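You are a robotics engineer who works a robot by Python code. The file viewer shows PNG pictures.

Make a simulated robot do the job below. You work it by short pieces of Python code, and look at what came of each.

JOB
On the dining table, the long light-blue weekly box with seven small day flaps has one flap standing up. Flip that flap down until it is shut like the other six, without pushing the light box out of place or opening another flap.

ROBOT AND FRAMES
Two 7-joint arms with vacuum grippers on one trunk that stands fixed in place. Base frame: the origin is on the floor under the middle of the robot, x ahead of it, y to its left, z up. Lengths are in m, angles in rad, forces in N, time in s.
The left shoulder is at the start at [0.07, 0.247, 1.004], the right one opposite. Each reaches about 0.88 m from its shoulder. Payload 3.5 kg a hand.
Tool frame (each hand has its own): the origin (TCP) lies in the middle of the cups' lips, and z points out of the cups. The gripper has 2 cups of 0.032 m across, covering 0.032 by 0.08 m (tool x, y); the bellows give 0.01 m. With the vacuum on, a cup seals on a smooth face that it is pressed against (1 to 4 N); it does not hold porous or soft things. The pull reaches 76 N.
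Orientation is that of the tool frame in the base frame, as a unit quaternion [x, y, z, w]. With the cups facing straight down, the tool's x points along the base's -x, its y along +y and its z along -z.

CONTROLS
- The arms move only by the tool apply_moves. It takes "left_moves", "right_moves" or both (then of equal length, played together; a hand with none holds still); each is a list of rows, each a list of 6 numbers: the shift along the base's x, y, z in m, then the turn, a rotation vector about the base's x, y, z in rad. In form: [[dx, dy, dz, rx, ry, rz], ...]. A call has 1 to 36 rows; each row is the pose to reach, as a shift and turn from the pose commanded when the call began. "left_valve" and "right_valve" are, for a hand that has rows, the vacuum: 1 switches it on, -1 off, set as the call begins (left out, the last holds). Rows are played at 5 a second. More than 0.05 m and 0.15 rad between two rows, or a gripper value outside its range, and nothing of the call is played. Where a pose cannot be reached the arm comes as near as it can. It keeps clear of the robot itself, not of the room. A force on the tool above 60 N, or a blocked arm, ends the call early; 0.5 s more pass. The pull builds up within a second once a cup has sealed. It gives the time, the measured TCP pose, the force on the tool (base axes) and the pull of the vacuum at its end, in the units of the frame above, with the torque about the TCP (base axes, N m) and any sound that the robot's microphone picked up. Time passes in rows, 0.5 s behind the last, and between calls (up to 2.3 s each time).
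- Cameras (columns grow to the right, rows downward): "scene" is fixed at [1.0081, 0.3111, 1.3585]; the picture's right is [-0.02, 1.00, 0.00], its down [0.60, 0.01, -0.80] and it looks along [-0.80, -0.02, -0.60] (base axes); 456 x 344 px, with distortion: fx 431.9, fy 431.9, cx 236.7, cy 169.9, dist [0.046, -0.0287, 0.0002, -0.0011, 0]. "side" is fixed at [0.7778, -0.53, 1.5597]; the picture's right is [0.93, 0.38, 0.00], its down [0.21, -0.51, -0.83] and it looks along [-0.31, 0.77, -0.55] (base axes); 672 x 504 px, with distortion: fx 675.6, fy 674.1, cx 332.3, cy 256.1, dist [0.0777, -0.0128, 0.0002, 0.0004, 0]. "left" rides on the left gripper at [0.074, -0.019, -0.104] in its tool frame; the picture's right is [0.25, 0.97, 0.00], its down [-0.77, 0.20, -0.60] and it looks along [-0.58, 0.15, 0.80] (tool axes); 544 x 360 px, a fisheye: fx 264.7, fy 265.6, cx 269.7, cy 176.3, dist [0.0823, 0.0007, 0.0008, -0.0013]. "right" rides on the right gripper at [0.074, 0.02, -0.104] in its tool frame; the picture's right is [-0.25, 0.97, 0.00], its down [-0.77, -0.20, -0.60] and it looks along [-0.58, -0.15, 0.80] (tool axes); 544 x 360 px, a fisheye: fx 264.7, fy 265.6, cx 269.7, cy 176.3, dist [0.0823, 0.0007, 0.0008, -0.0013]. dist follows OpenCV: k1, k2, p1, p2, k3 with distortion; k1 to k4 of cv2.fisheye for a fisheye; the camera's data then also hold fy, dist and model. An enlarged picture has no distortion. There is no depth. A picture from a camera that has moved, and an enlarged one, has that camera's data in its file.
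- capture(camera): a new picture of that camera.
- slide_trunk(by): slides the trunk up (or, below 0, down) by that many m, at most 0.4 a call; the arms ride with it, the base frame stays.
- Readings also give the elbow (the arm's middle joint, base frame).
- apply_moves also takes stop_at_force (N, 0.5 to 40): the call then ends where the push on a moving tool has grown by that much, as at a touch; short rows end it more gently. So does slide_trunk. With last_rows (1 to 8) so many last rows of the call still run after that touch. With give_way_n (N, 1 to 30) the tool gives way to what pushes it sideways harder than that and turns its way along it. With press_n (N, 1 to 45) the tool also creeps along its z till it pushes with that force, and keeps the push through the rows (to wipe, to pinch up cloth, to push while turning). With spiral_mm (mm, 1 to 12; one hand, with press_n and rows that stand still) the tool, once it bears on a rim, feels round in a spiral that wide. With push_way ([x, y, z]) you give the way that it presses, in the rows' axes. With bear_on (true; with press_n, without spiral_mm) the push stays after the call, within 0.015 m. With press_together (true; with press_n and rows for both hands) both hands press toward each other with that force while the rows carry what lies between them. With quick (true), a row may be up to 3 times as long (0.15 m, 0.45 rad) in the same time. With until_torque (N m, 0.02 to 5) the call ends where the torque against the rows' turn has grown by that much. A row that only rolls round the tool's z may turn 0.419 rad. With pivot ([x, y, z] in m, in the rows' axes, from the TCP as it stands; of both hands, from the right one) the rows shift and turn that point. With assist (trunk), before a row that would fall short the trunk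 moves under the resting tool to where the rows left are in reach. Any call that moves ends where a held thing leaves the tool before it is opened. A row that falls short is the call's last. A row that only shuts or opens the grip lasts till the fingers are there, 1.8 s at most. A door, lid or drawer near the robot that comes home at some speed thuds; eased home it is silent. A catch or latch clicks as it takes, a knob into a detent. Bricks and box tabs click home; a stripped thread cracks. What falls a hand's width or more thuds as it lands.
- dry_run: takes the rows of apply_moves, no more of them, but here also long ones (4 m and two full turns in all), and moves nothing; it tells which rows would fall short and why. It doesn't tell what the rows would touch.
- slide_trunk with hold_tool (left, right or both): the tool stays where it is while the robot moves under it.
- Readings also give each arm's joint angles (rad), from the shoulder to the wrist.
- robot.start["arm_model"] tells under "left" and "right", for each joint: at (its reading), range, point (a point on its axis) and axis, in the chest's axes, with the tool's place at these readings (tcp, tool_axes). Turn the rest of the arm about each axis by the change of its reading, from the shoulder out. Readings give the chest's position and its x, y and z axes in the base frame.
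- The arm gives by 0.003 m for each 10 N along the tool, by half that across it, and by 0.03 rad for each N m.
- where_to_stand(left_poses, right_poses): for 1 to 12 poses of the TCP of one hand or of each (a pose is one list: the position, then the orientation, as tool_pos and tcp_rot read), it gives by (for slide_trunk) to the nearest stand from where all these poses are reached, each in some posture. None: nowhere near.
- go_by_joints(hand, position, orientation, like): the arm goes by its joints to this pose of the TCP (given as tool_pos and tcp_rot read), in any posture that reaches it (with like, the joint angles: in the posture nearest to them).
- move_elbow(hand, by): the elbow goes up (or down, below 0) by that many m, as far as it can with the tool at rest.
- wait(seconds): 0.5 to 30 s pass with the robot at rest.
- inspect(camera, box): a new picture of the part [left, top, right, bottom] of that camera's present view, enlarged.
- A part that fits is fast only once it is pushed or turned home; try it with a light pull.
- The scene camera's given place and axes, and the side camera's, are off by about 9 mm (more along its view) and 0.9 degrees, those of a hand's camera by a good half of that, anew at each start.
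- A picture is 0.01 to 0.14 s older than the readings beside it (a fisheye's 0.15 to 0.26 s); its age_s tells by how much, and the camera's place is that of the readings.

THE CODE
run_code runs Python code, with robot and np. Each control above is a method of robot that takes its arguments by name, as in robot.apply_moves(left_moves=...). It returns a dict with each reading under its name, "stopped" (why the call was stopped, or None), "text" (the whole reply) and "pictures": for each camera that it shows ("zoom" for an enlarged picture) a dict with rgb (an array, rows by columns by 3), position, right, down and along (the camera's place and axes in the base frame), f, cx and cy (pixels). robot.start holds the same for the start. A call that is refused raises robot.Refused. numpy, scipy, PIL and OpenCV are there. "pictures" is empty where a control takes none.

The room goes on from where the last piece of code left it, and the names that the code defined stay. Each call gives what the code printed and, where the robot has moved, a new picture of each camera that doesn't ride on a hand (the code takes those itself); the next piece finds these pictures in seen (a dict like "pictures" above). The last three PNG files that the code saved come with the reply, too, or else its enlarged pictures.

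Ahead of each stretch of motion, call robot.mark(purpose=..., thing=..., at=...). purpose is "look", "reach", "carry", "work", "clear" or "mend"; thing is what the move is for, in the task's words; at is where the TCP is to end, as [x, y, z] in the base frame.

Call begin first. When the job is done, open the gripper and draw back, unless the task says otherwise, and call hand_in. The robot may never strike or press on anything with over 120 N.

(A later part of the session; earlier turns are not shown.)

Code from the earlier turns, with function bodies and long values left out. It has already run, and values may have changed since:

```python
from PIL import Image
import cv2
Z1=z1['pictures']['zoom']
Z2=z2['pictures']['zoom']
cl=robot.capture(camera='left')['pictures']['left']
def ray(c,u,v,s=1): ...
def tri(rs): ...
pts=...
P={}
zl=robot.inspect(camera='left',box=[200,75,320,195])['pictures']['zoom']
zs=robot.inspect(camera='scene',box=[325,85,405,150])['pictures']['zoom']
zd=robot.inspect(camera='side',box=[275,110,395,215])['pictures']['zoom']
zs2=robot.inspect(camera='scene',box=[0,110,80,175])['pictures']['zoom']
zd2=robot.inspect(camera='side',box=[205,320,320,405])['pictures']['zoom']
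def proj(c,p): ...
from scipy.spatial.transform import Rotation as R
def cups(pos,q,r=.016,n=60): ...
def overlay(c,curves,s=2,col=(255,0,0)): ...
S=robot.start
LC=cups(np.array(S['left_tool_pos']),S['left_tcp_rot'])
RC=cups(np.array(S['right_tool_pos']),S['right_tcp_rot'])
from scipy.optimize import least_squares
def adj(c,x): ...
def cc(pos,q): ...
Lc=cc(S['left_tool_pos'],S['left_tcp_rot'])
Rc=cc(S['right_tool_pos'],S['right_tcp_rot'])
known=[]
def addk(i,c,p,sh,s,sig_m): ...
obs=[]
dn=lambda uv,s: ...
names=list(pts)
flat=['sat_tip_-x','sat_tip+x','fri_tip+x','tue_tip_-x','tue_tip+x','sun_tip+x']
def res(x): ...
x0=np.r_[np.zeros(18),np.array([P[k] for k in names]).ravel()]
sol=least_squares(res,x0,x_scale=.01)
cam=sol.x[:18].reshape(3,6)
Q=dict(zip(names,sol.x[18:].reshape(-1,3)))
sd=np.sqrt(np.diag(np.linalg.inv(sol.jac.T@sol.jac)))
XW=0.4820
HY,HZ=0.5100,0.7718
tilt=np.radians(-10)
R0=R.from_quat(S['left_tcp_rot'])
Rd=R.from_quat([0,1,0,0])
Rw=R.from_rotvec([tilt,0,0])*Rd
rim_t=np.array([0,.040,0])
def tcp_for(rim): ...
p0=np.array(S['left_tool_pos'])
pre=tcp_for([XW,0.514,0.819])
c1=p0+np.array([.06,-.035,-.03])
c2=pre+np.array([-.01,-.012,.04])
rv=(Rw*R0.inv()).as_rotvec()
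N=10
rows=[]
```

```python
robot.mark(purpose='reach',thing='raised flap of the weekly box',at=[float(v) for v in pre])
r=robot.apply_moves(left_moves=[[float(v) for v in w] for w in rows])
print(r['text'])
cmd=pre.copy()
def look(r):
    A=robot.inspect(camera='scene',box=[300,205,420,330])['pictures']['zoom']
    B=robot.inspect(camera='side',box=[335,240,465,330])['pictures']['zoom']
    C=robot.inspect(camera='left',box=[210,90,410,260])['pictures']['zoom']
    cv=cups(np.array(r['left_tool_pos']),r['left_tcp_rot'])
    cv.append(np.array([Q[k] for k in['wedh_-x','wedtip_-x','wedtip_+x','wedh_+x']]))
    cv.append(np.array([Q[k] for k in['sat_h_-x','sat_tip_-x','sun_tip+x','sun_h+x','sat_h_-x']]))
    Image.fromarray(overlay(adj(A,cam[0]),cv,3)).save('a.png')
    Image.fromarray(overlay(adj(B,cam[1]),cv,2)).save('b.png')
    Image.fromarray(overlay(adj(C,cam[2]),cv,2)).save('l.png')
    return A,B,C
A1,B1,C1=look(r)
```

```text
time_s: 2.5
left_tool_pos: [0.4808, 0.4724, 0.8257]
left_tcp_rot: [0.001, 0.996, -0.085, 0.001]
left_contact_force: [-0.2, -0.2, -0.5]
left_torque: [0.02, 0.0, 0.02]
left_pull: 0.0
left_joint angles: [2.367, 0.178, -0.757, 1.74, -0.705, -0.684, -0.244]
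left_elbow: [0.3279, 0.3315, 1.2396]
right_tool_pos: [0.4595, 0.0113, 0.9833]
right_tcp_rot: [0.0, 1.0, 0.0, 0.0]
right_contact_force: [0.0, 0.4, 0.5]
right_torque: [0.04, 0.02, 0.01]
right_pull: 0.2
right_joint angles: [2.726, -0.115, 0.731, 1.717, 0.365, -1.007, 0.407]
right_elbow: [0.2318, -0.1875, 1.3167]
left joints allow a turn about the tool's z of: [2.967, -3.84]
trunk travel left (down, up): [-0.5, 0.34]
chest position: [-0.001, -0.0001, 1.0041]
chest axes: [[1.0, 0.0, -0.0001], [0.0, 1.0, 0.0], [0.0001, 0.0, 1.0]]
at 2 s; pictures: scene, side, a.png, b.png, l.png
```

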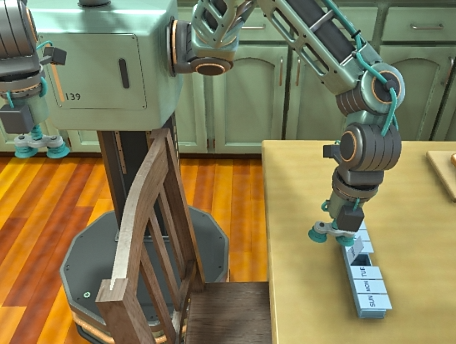

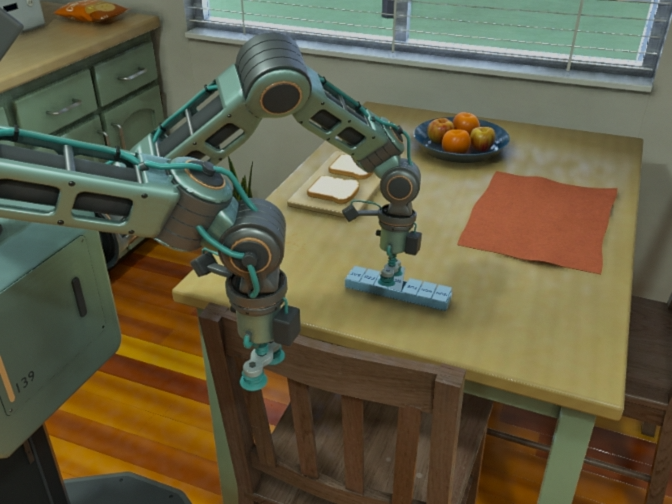

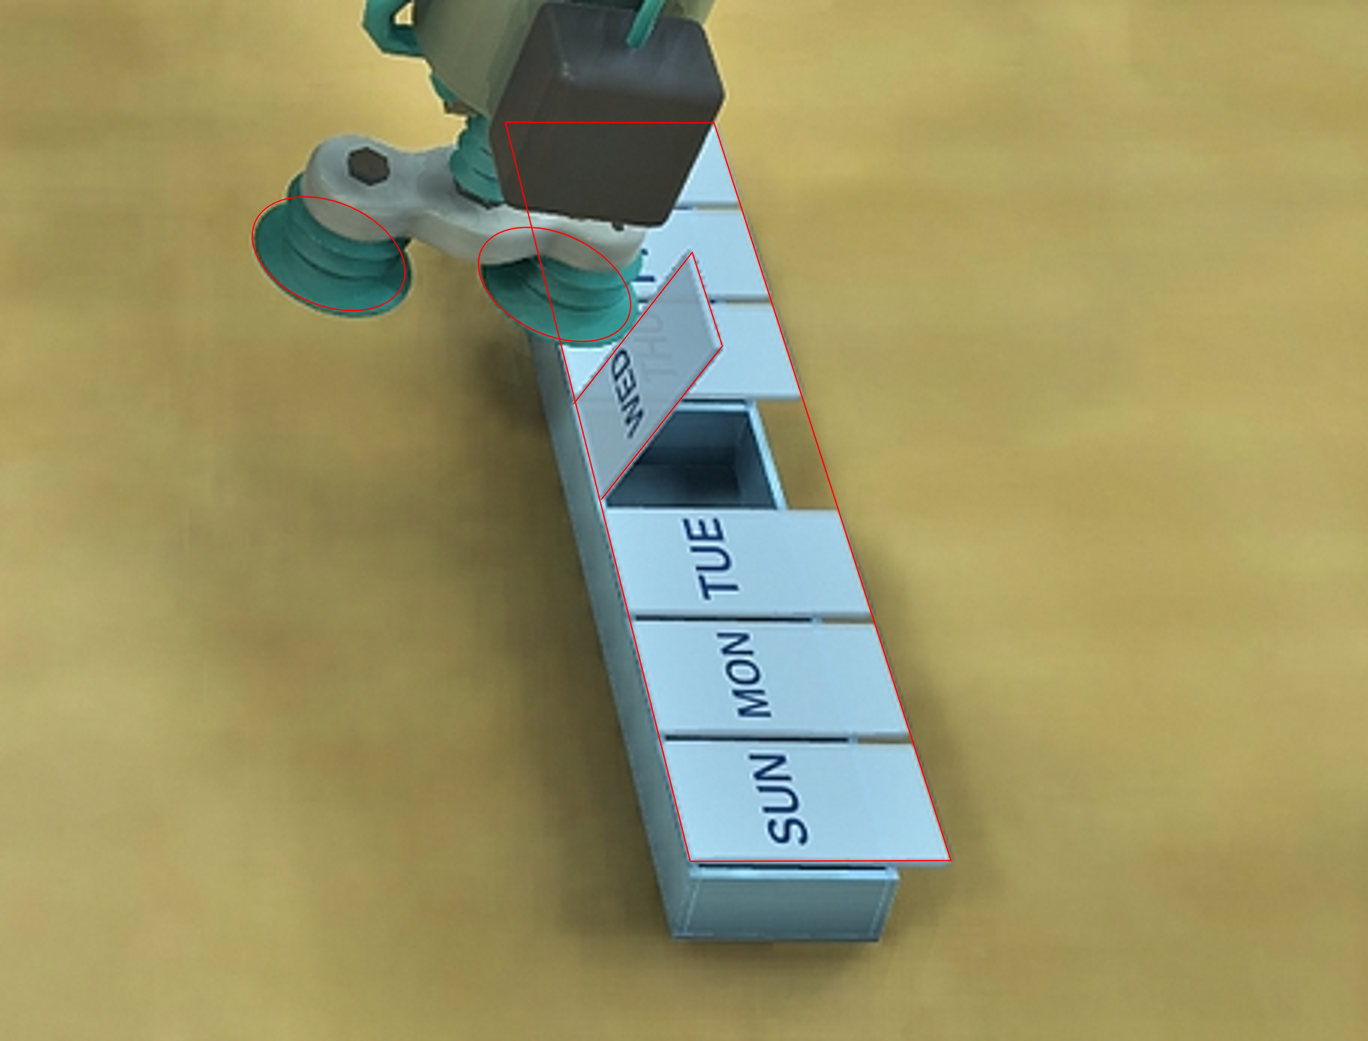

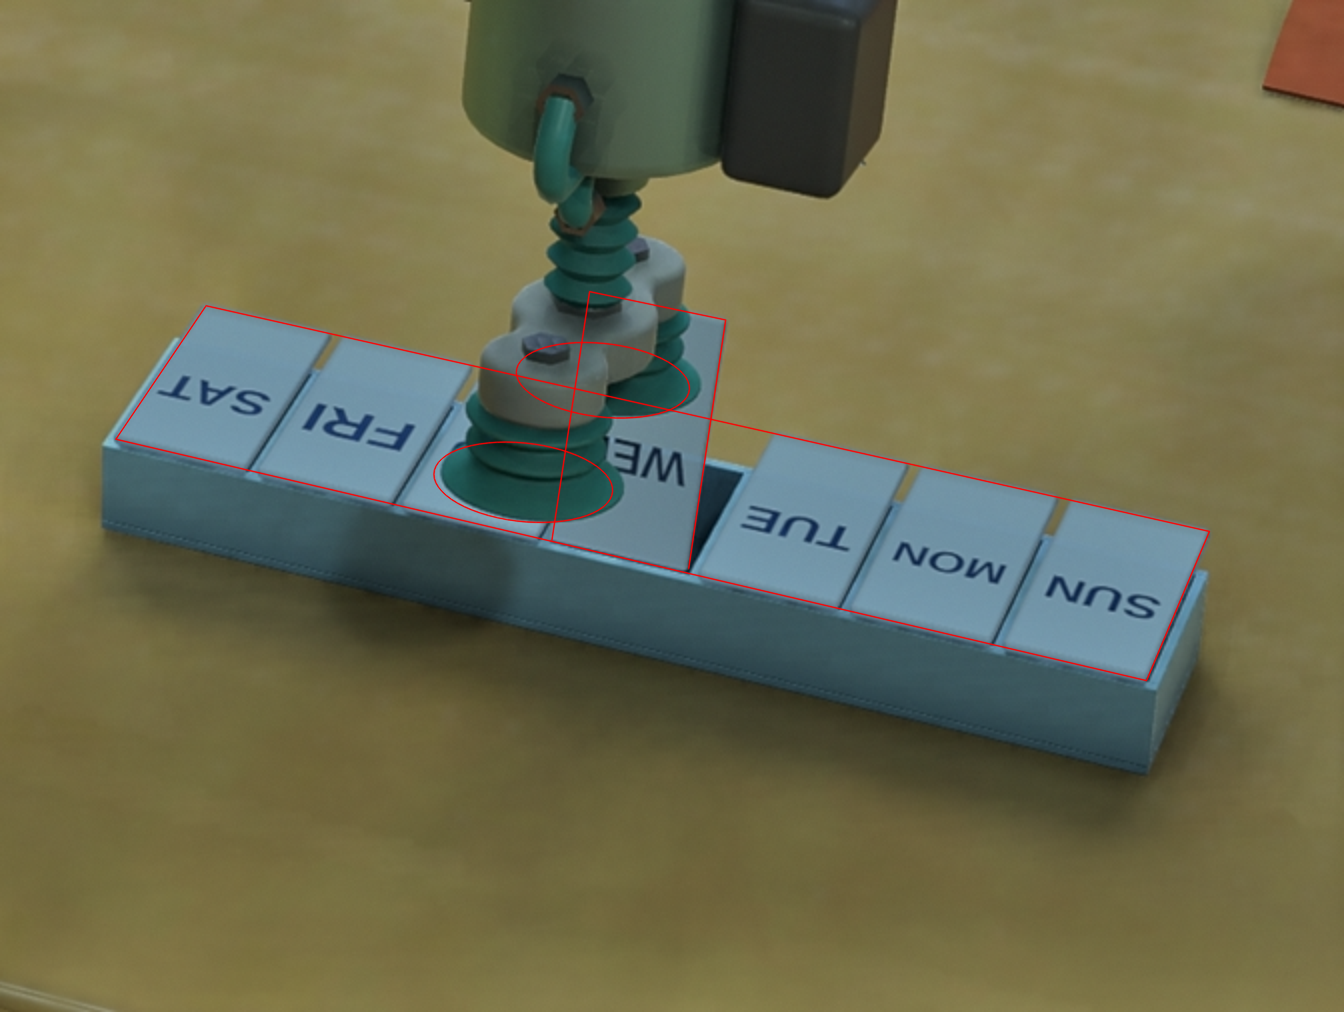

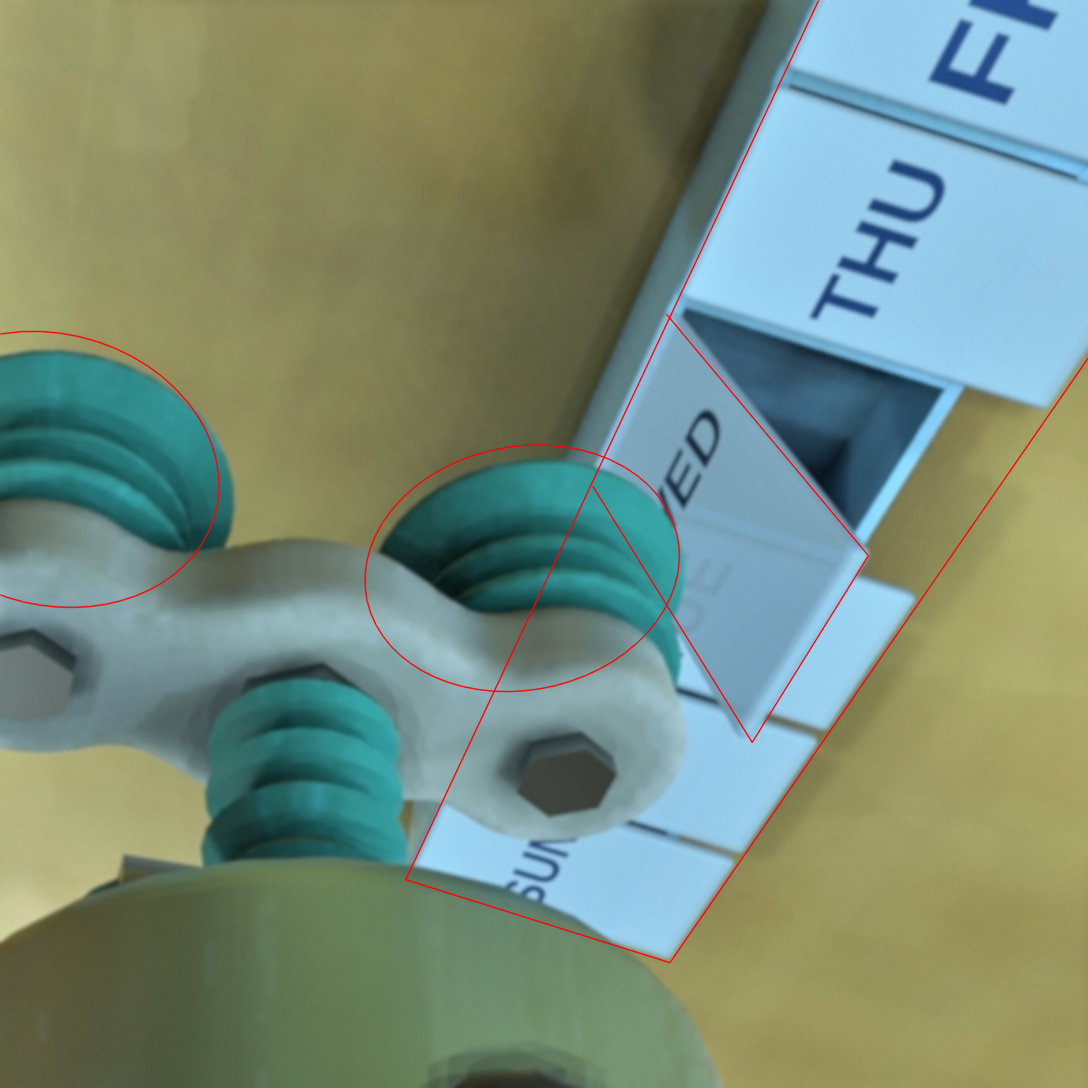

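```python
def rimp(phi,rr): return np.array([XW,HY+.001+rr*np.cos(np.radians(phi)),HZ+rr*np.sin(np.radians(phi))])
way=[(79,.046),(72,.0445),(65,.043),(58,.0417),(51,.0404),(44,.039),(37,.0377),(30,.0364),(23,.0354),(17,.035)]
T=[tcp_for(rimp(*w)) for w in way]
robot.mark(purpose='work',thing='raised flap of the weekly box',at=[float(v) for v in T[-1]])
r=robot.apply_moves(left_moves=[[float(v) for v in t-cmd]+[0,0,0] for t in T],stop_at_force=4)
print(r['text']);print(T[-1])
A2,B2,C2=look(r)
```

```text
time_s: 5.1
left_tool_pos: [0.4809, 0.5028, 0.7885]
left_tcp_rot: [0.001, 0.996, -0.085, 0.001]
left_contact_force: [-0.8, 0.0, 0.1]
left_torque: [0.0, 0.01, -0.01]
left_pull: 0.0
left_joint angles: [2.278, 0.262, -0.754, 1.665, -0.696, -0.651, -0.286]
left_elbow: [0.3404, 0.3595, 1.2049]
right_tool_pos: [0.4595, 0.0116, 0.9833]
right_tcp_rot: [0.0, 1.0, 0.0, 0.0]
right_contact_force: [0.3, 0.7, 0.6]
right_torque: [0.02, -0.03, 0.02]
right_pull: 0.1
right_joint angles: [2.726, -0.115, 0.731, 1.717, 0.365, -1.007, 0.407]
right_elbow: [0.2318, -0.1875, 1.3167]
left joints allow a turn about the tool's z of: [2.967, -4.014]
trunk travel left (down, up): [-0.5, 0.34]
chest position: [-0.0009, 0.0001, 1.0041]
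chest axes: [[1.0, 0.0, -0.0002], [0.0, 1.0, -0.0003], [0.0002, 0.0003, 1.0]]
[0.482      0.50507836 0.78897894]
at 5 s; pictures: scene, side, a.png, b.png, l.png
```

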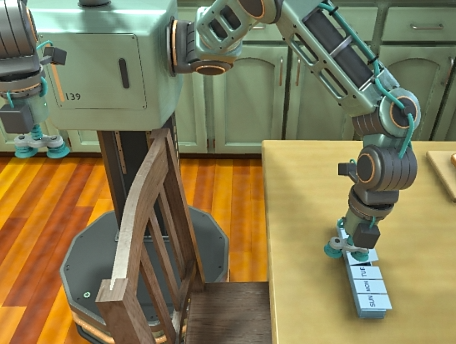

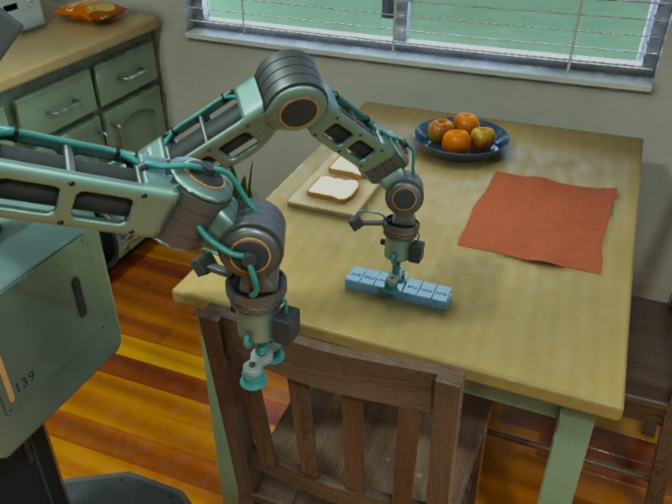

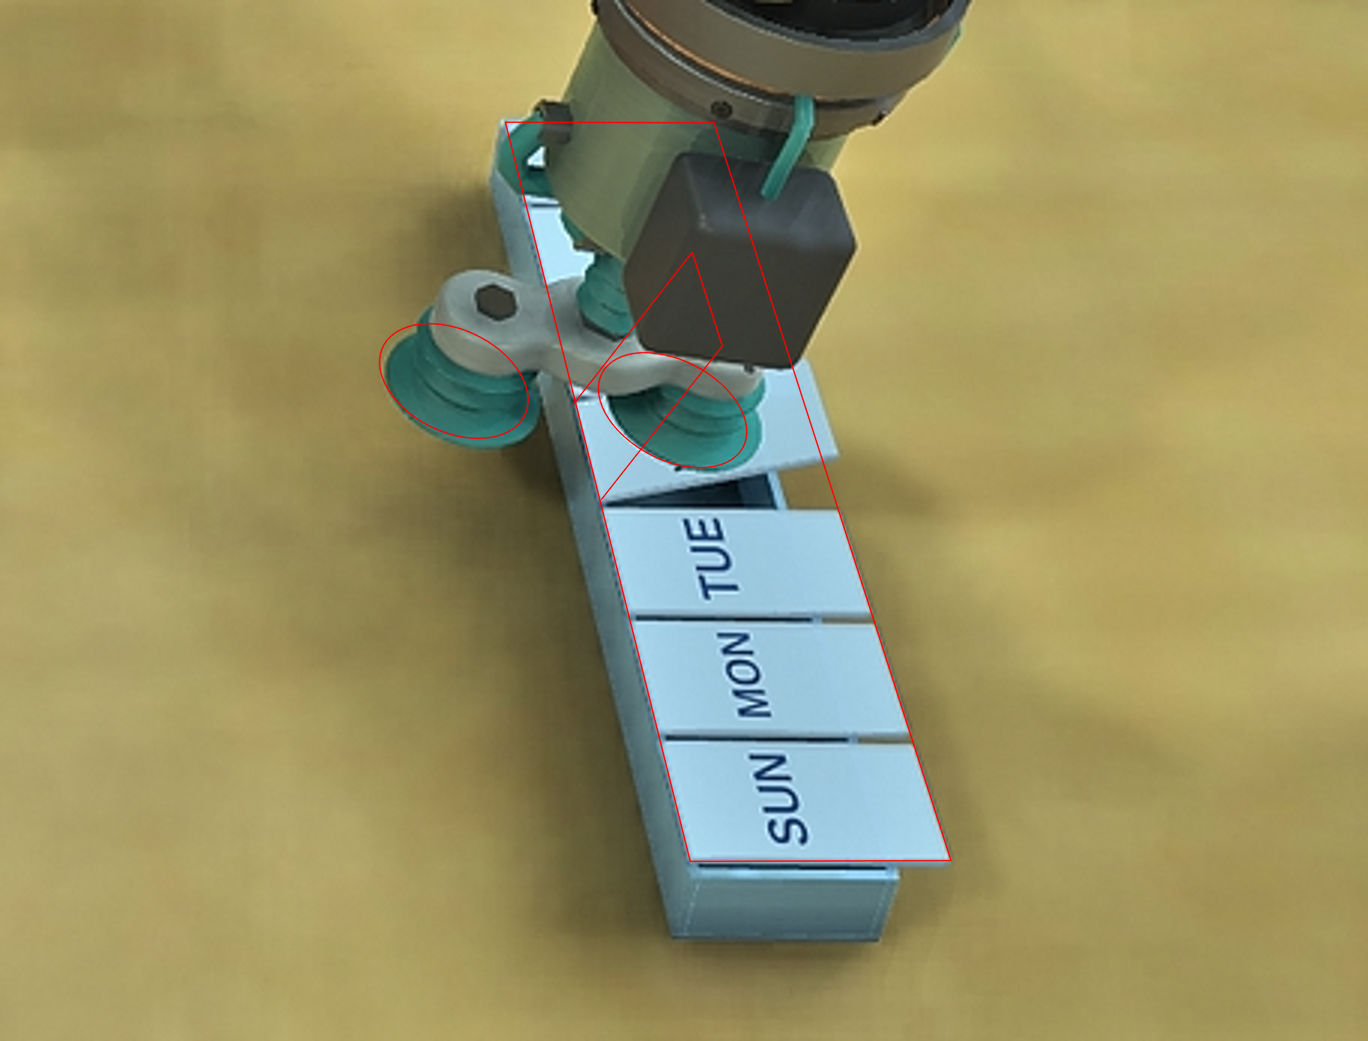

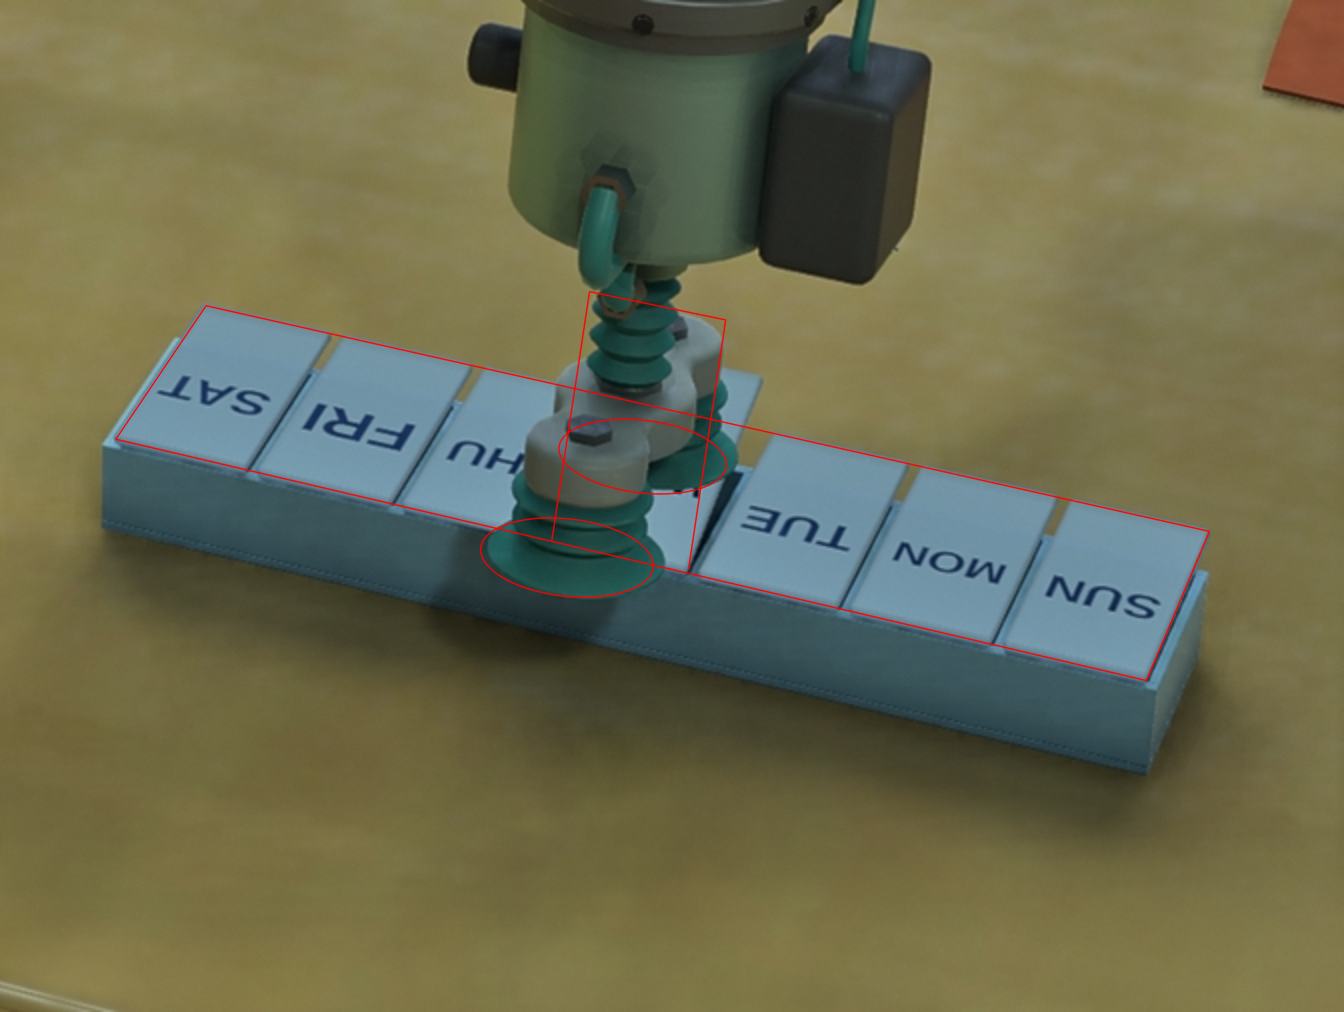

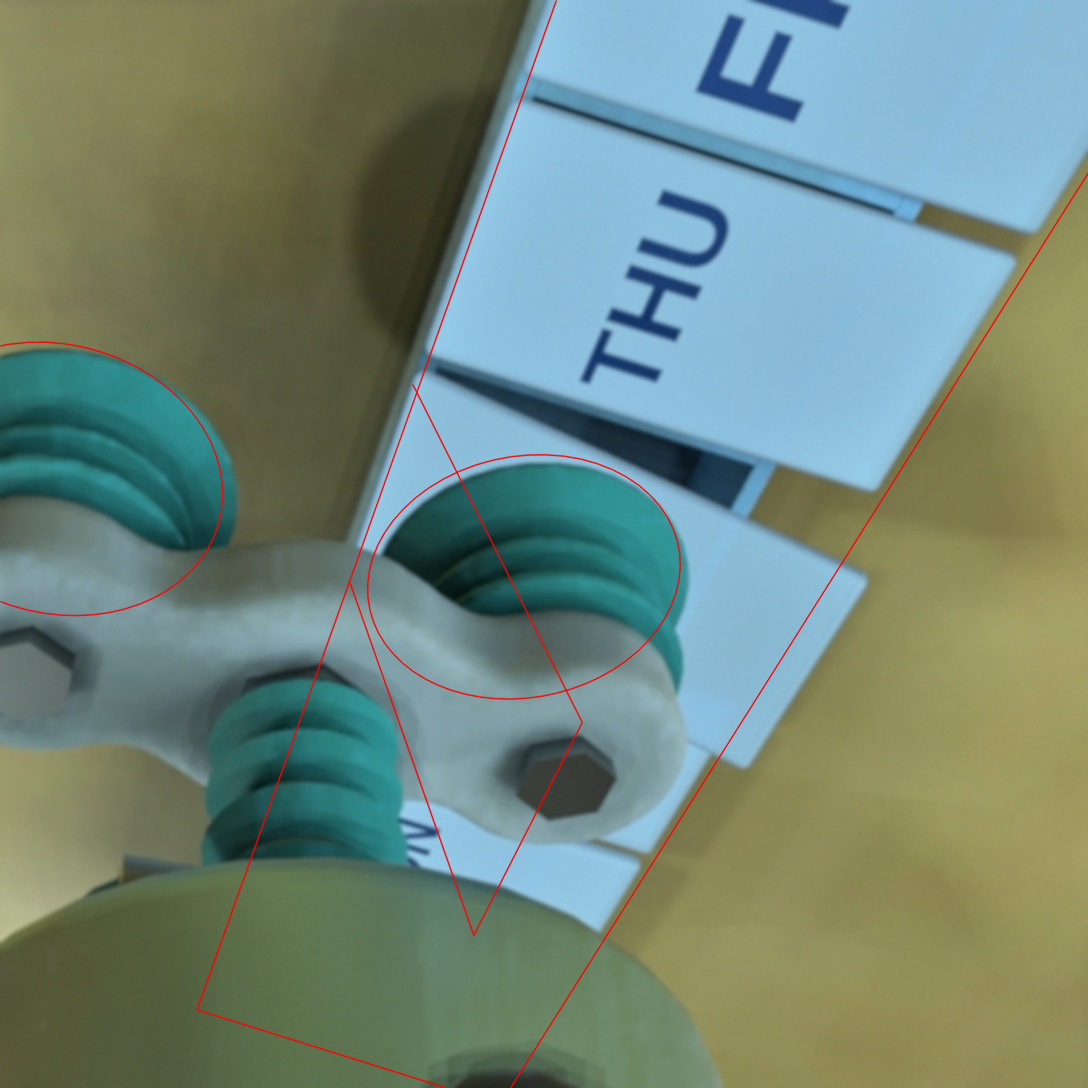

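```python
cmd=T[-1].copy()
rows=[[0,min(.0005,.00025*i),-.002*i,0,0,0] for i in range(1,10)]
robot.mark(purpose='work',thing='raised flap of the weekly box',at=[float(v) for v in cmd+np.array([0,.0005,-.012])])
r=robot.apply_moves(left_moves=rows,stop_at_force=6)
print(r['text'])
A3,B3,C3=look(r)
```

```text
time_s: 7.5
left_tool_pos: [0.4809, 0.5049, 0.7736]
left_tcp_rot: [0.001, 0.996, -0.084, 0.001]
left_contact_force: [0.1, 0.3, 0.4]
left_torque: [0.03, -0.01, -0.03]
left_pull: 0.1
left_joint angles: [2.244, 0.276, -0.742, 1.655, -0.689, -0.625, -0.293]
left_elbow: [0.3481, 0.3652, 1.1983]
right_tool_pos: [0.4595, 0.0114, 0.9833]
right_tcp_rot: [0.0, 1.0, 0.0, 0.0]
right_contact_force: [-0.7, 0.3, -0.1]
right_torque: [0.0, 0.01, -0.01]
right_pull: 0.0
right_joint angles: [2.726, -0.115, 0.731, 1.717, 0.365, -1.007, 0.407]
right_elbow: [0.2318, -0.1875, 1.3167]
left joints allow a turn about the tool's z of: [2.967, -4.014]
trunk travel left (down, up): [-0.5, 0.34]
chest position: [-0.001, -0.0001, 1.0041]
chest axes: [[1.0, 0.0, -0.0001], [0.0, 1.0, -0.0001], [0.0001, 0.0001, 1.0]]
heard: thud
at 8 s; pictures: scene, side, a.png, b.png, l.png
```

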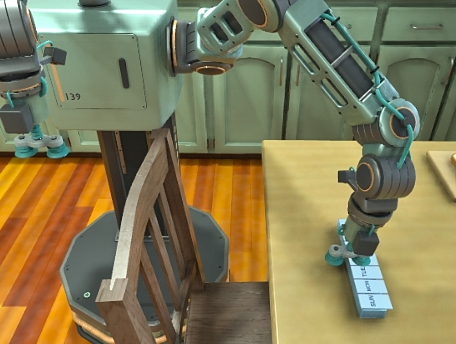

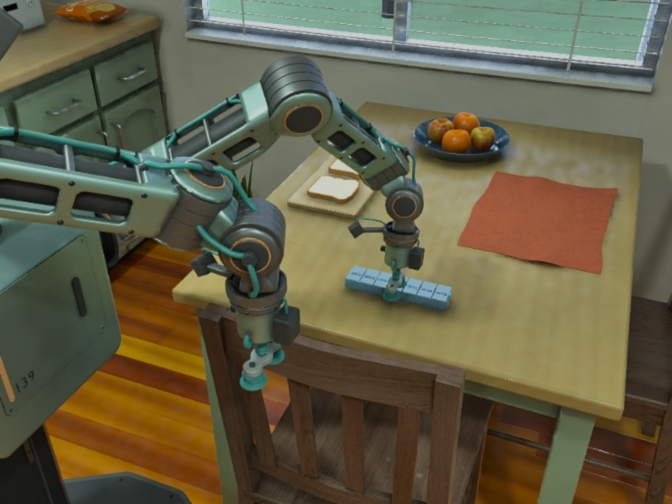

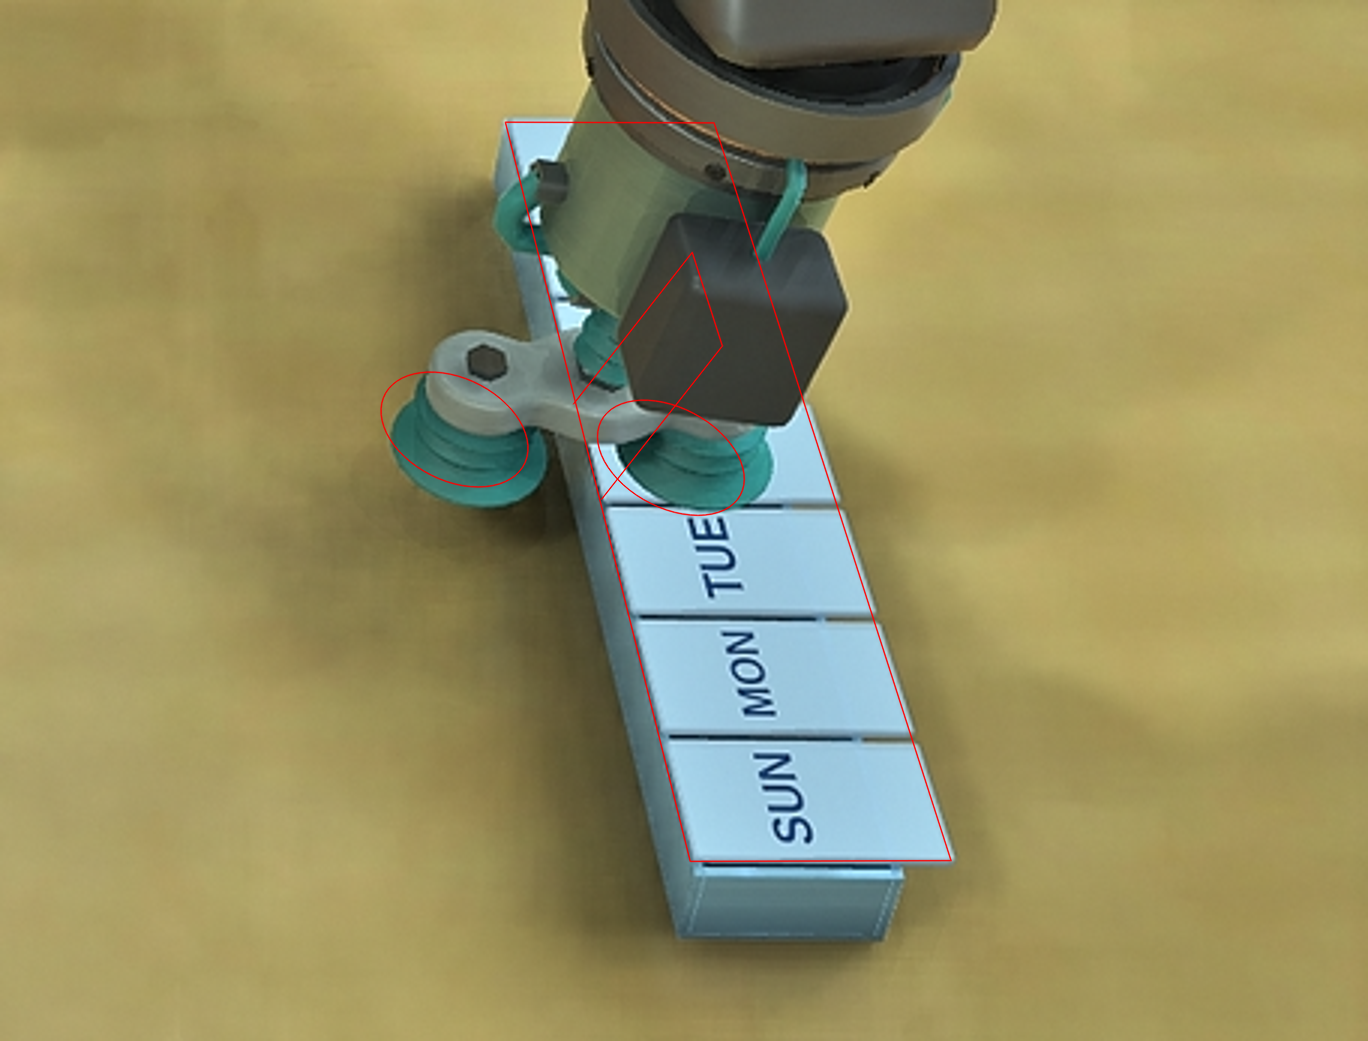

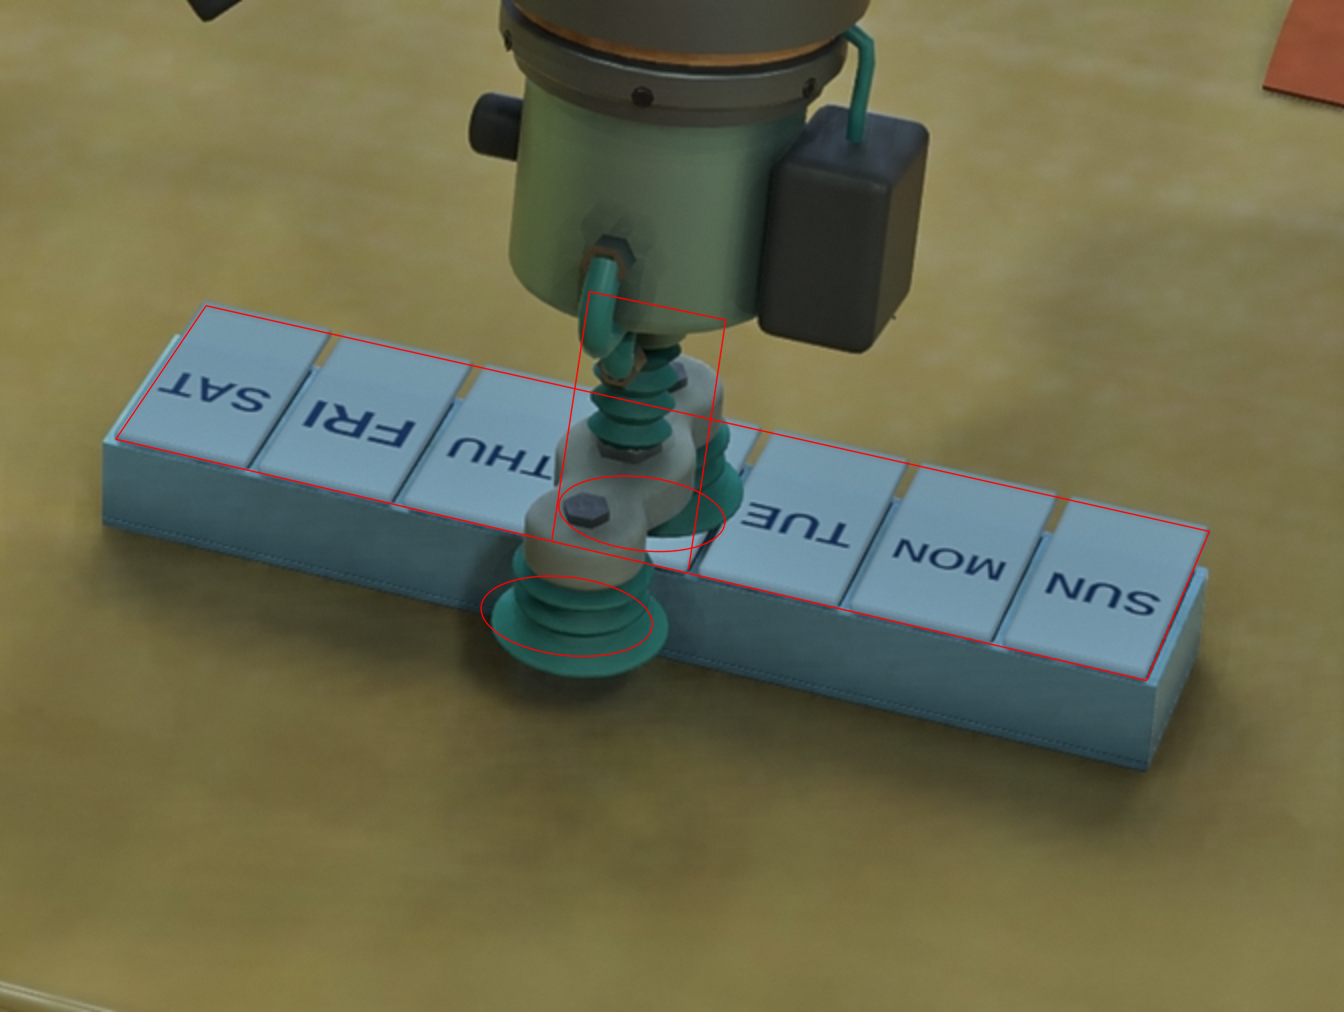

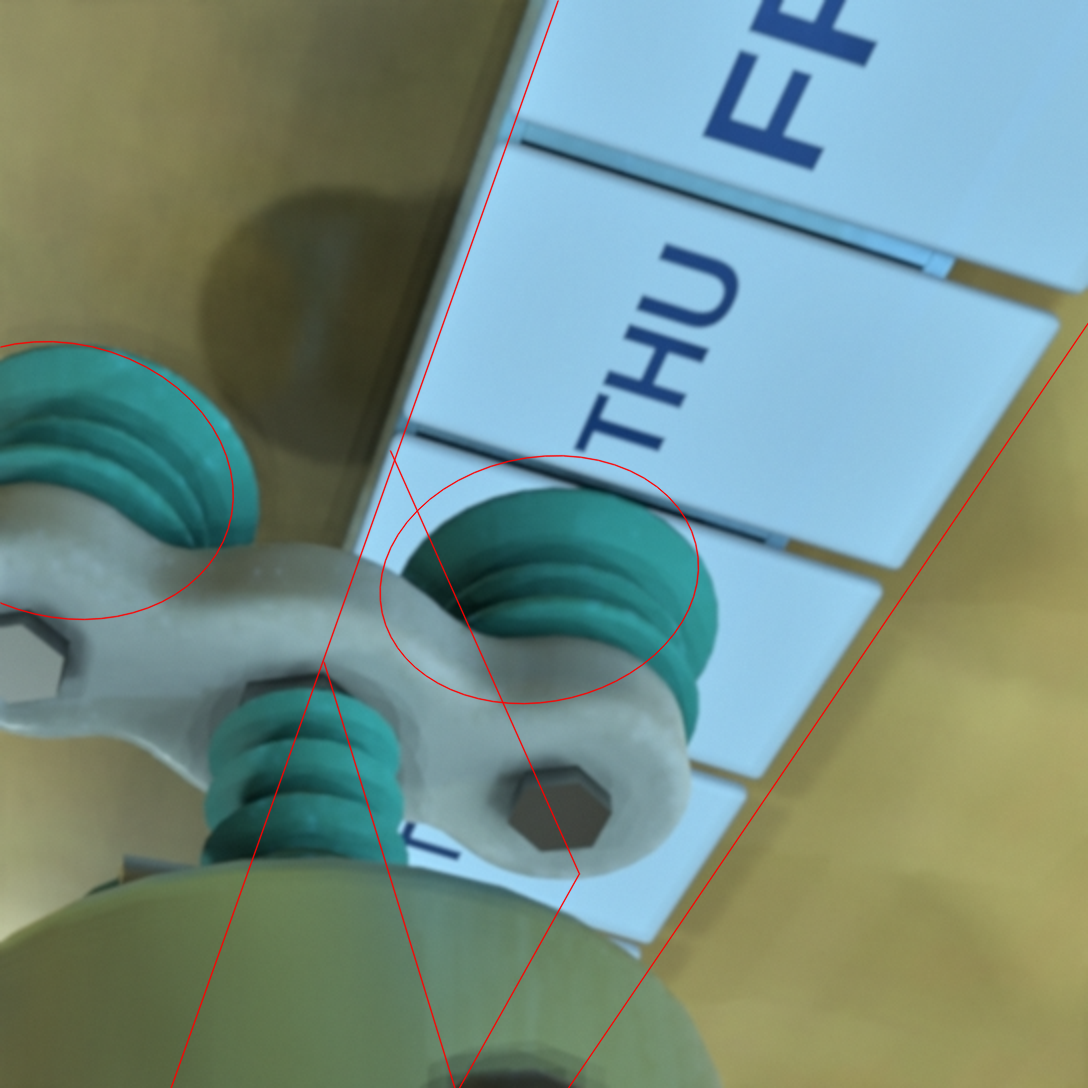

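```python
E1=robot.inspect(camera='scene',box=[345,245,395,285])['pictures']['zoom']
E2=robot.inspect(camera='left',box=[320,120,420,245])['pictures']['zoom']
E3=robot.inspect(camera='side',box=[375,262,440,310])['pictures']['zoom']
Image.fromarray(E1['rgb']).resize((912,694),Image.BICUBIC).save('a.png')
Image.fromarray(E2['rgb']).resize((1088,1088),Image.BICUBIC).save('l.png')
Image.fromarray(E3['rgb']).resize((1344,1012),Image.BICUBIC).save('b.png')
```

```text
at 8 s; pictures: a.png, l.png, b.png
```

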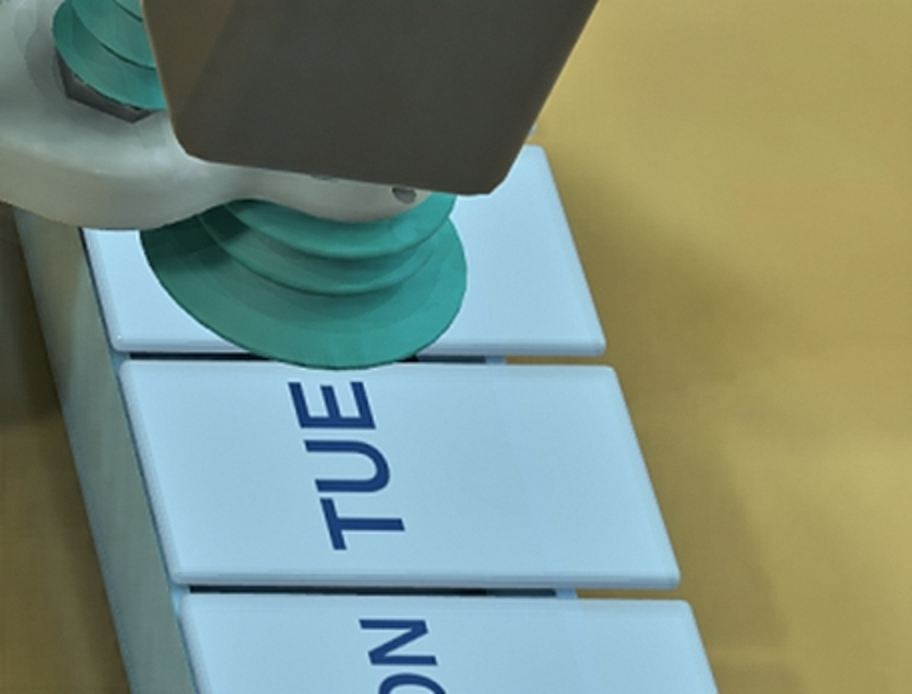

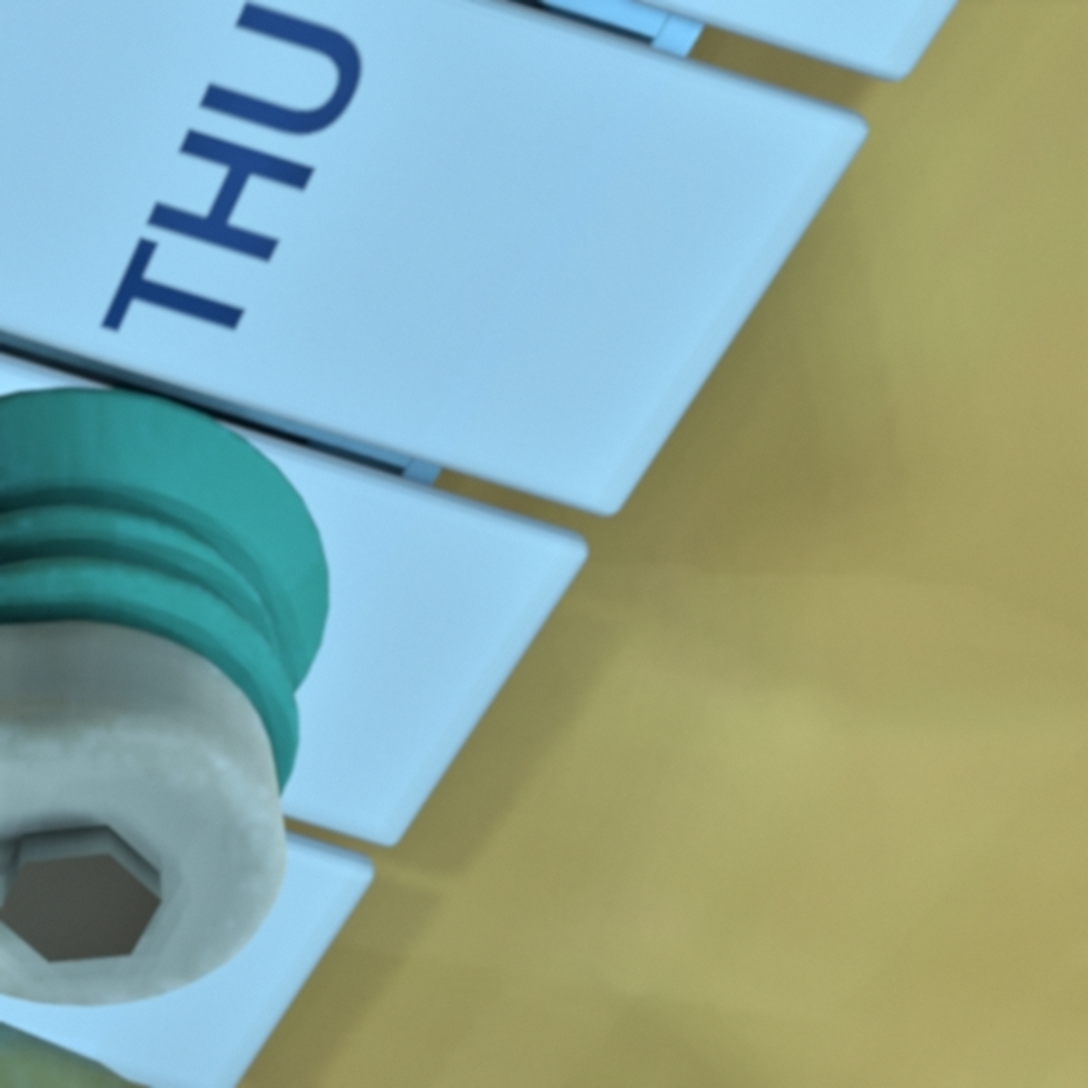

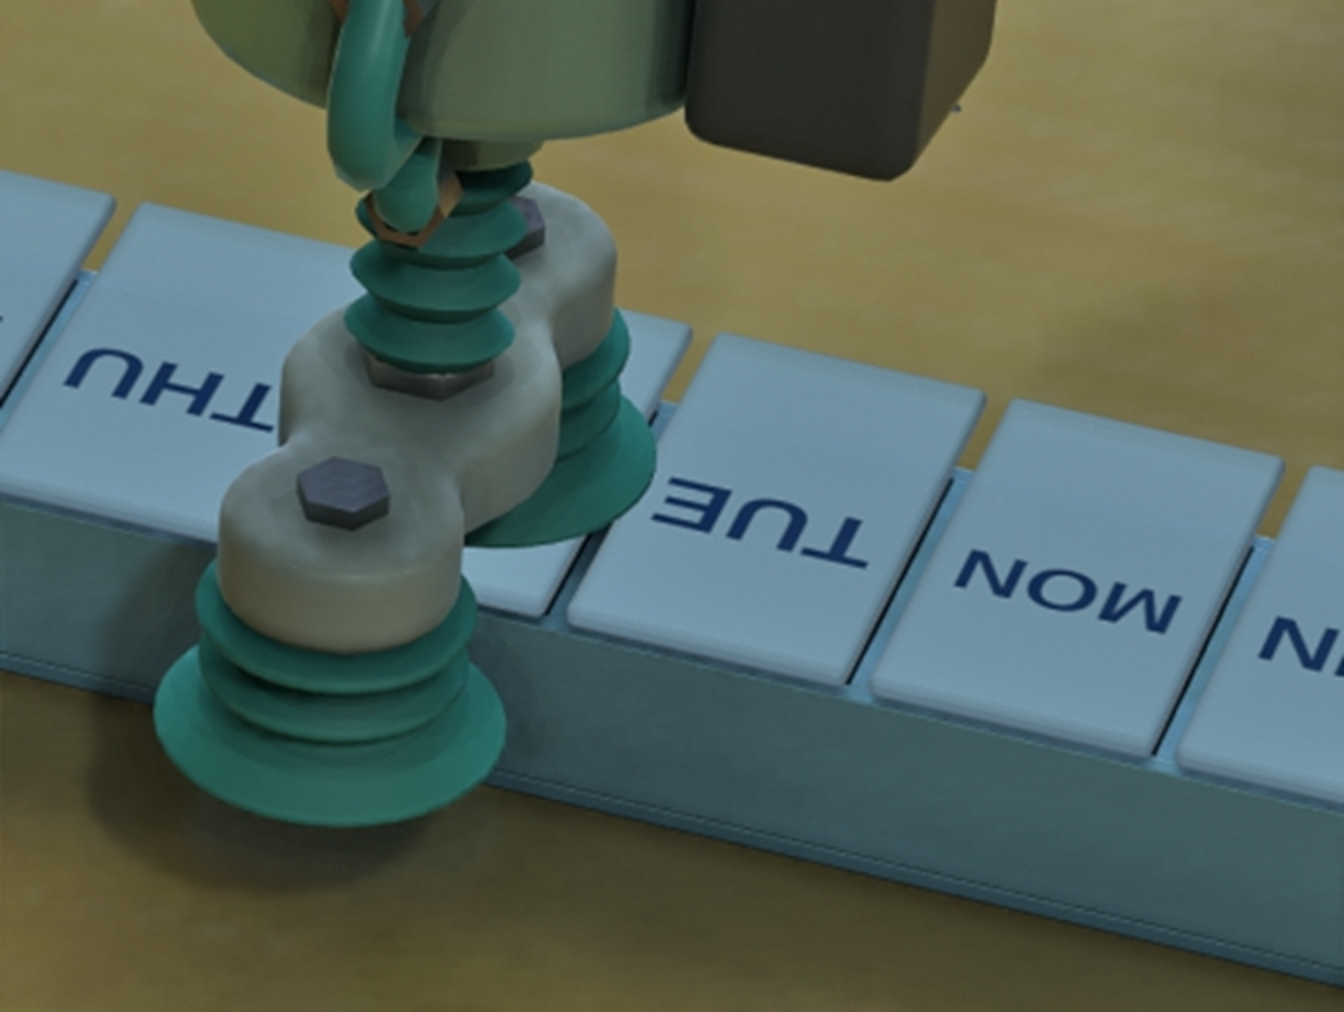

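```python
zs_=[.004,.012,.026,.046,.070,.094,.114,.128,.135]
rows=[]
for z in zs_:
    s=max(0,(z-.012)/.123)
    rows.append([-.06*s**1.6,0,z,.17*s,0,0])
robot.mark(purpose='clear',thing='weekly box',at=[float(v) for v in np.array(r['left_tool_pos'])+np.array(rows[-1][:3])])
r=robot.apply_moves(left_moves=rows)
print(r['text'])
A4,B4,C4=look(r)
```

```text
time_s: 9.7
left_tool_pos: [0.4206, 0.5052, 0.905]
left_tcp_rot: [-0.001, 1.0, -0.003, -0.001]
left_contact_force: [0.6, 0.5, -0.4]
left_torque: [-0.01, -0.01, 0.0]
left_pull: 0.1
left_joint angles: [2.517, 0.017, -0.977, 1.901, -0.691, -0.721, -0.384]
left_elbow: [0.2922, 0.2819, 1.2819]
right_tool_pos: [0.4594, 0.0114, 0.9833]
right_tcp_rot: [-0.001, 1.0, 0.0, 0.0]
right_contact_force: [0.1, -0.5, 0.2]
right_torque: [0.02, 0.02, 0.01]
right_pull: 0.2
right_joint angles: [2.726, -0.115, 0.731, 1.716, 0.365, -1.009, 0.405]
right_elbow: [0.2318, -0.1875, 1.3167]
left joints allow a turn about the tool's z of: [2.793, -3.665]
trunk travel left (down, up): [-0.5, 0.34]
chest position: [0.0002, -0.0003, 1.0037]
chest axes: [[1.0, 0.0, -0.0001], [0.0, 1.0, -0.0001], [0.0001, 0.0001, 1.0]]
at 10 s; pictures: scene, side, a.png, b.png, l.png
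```

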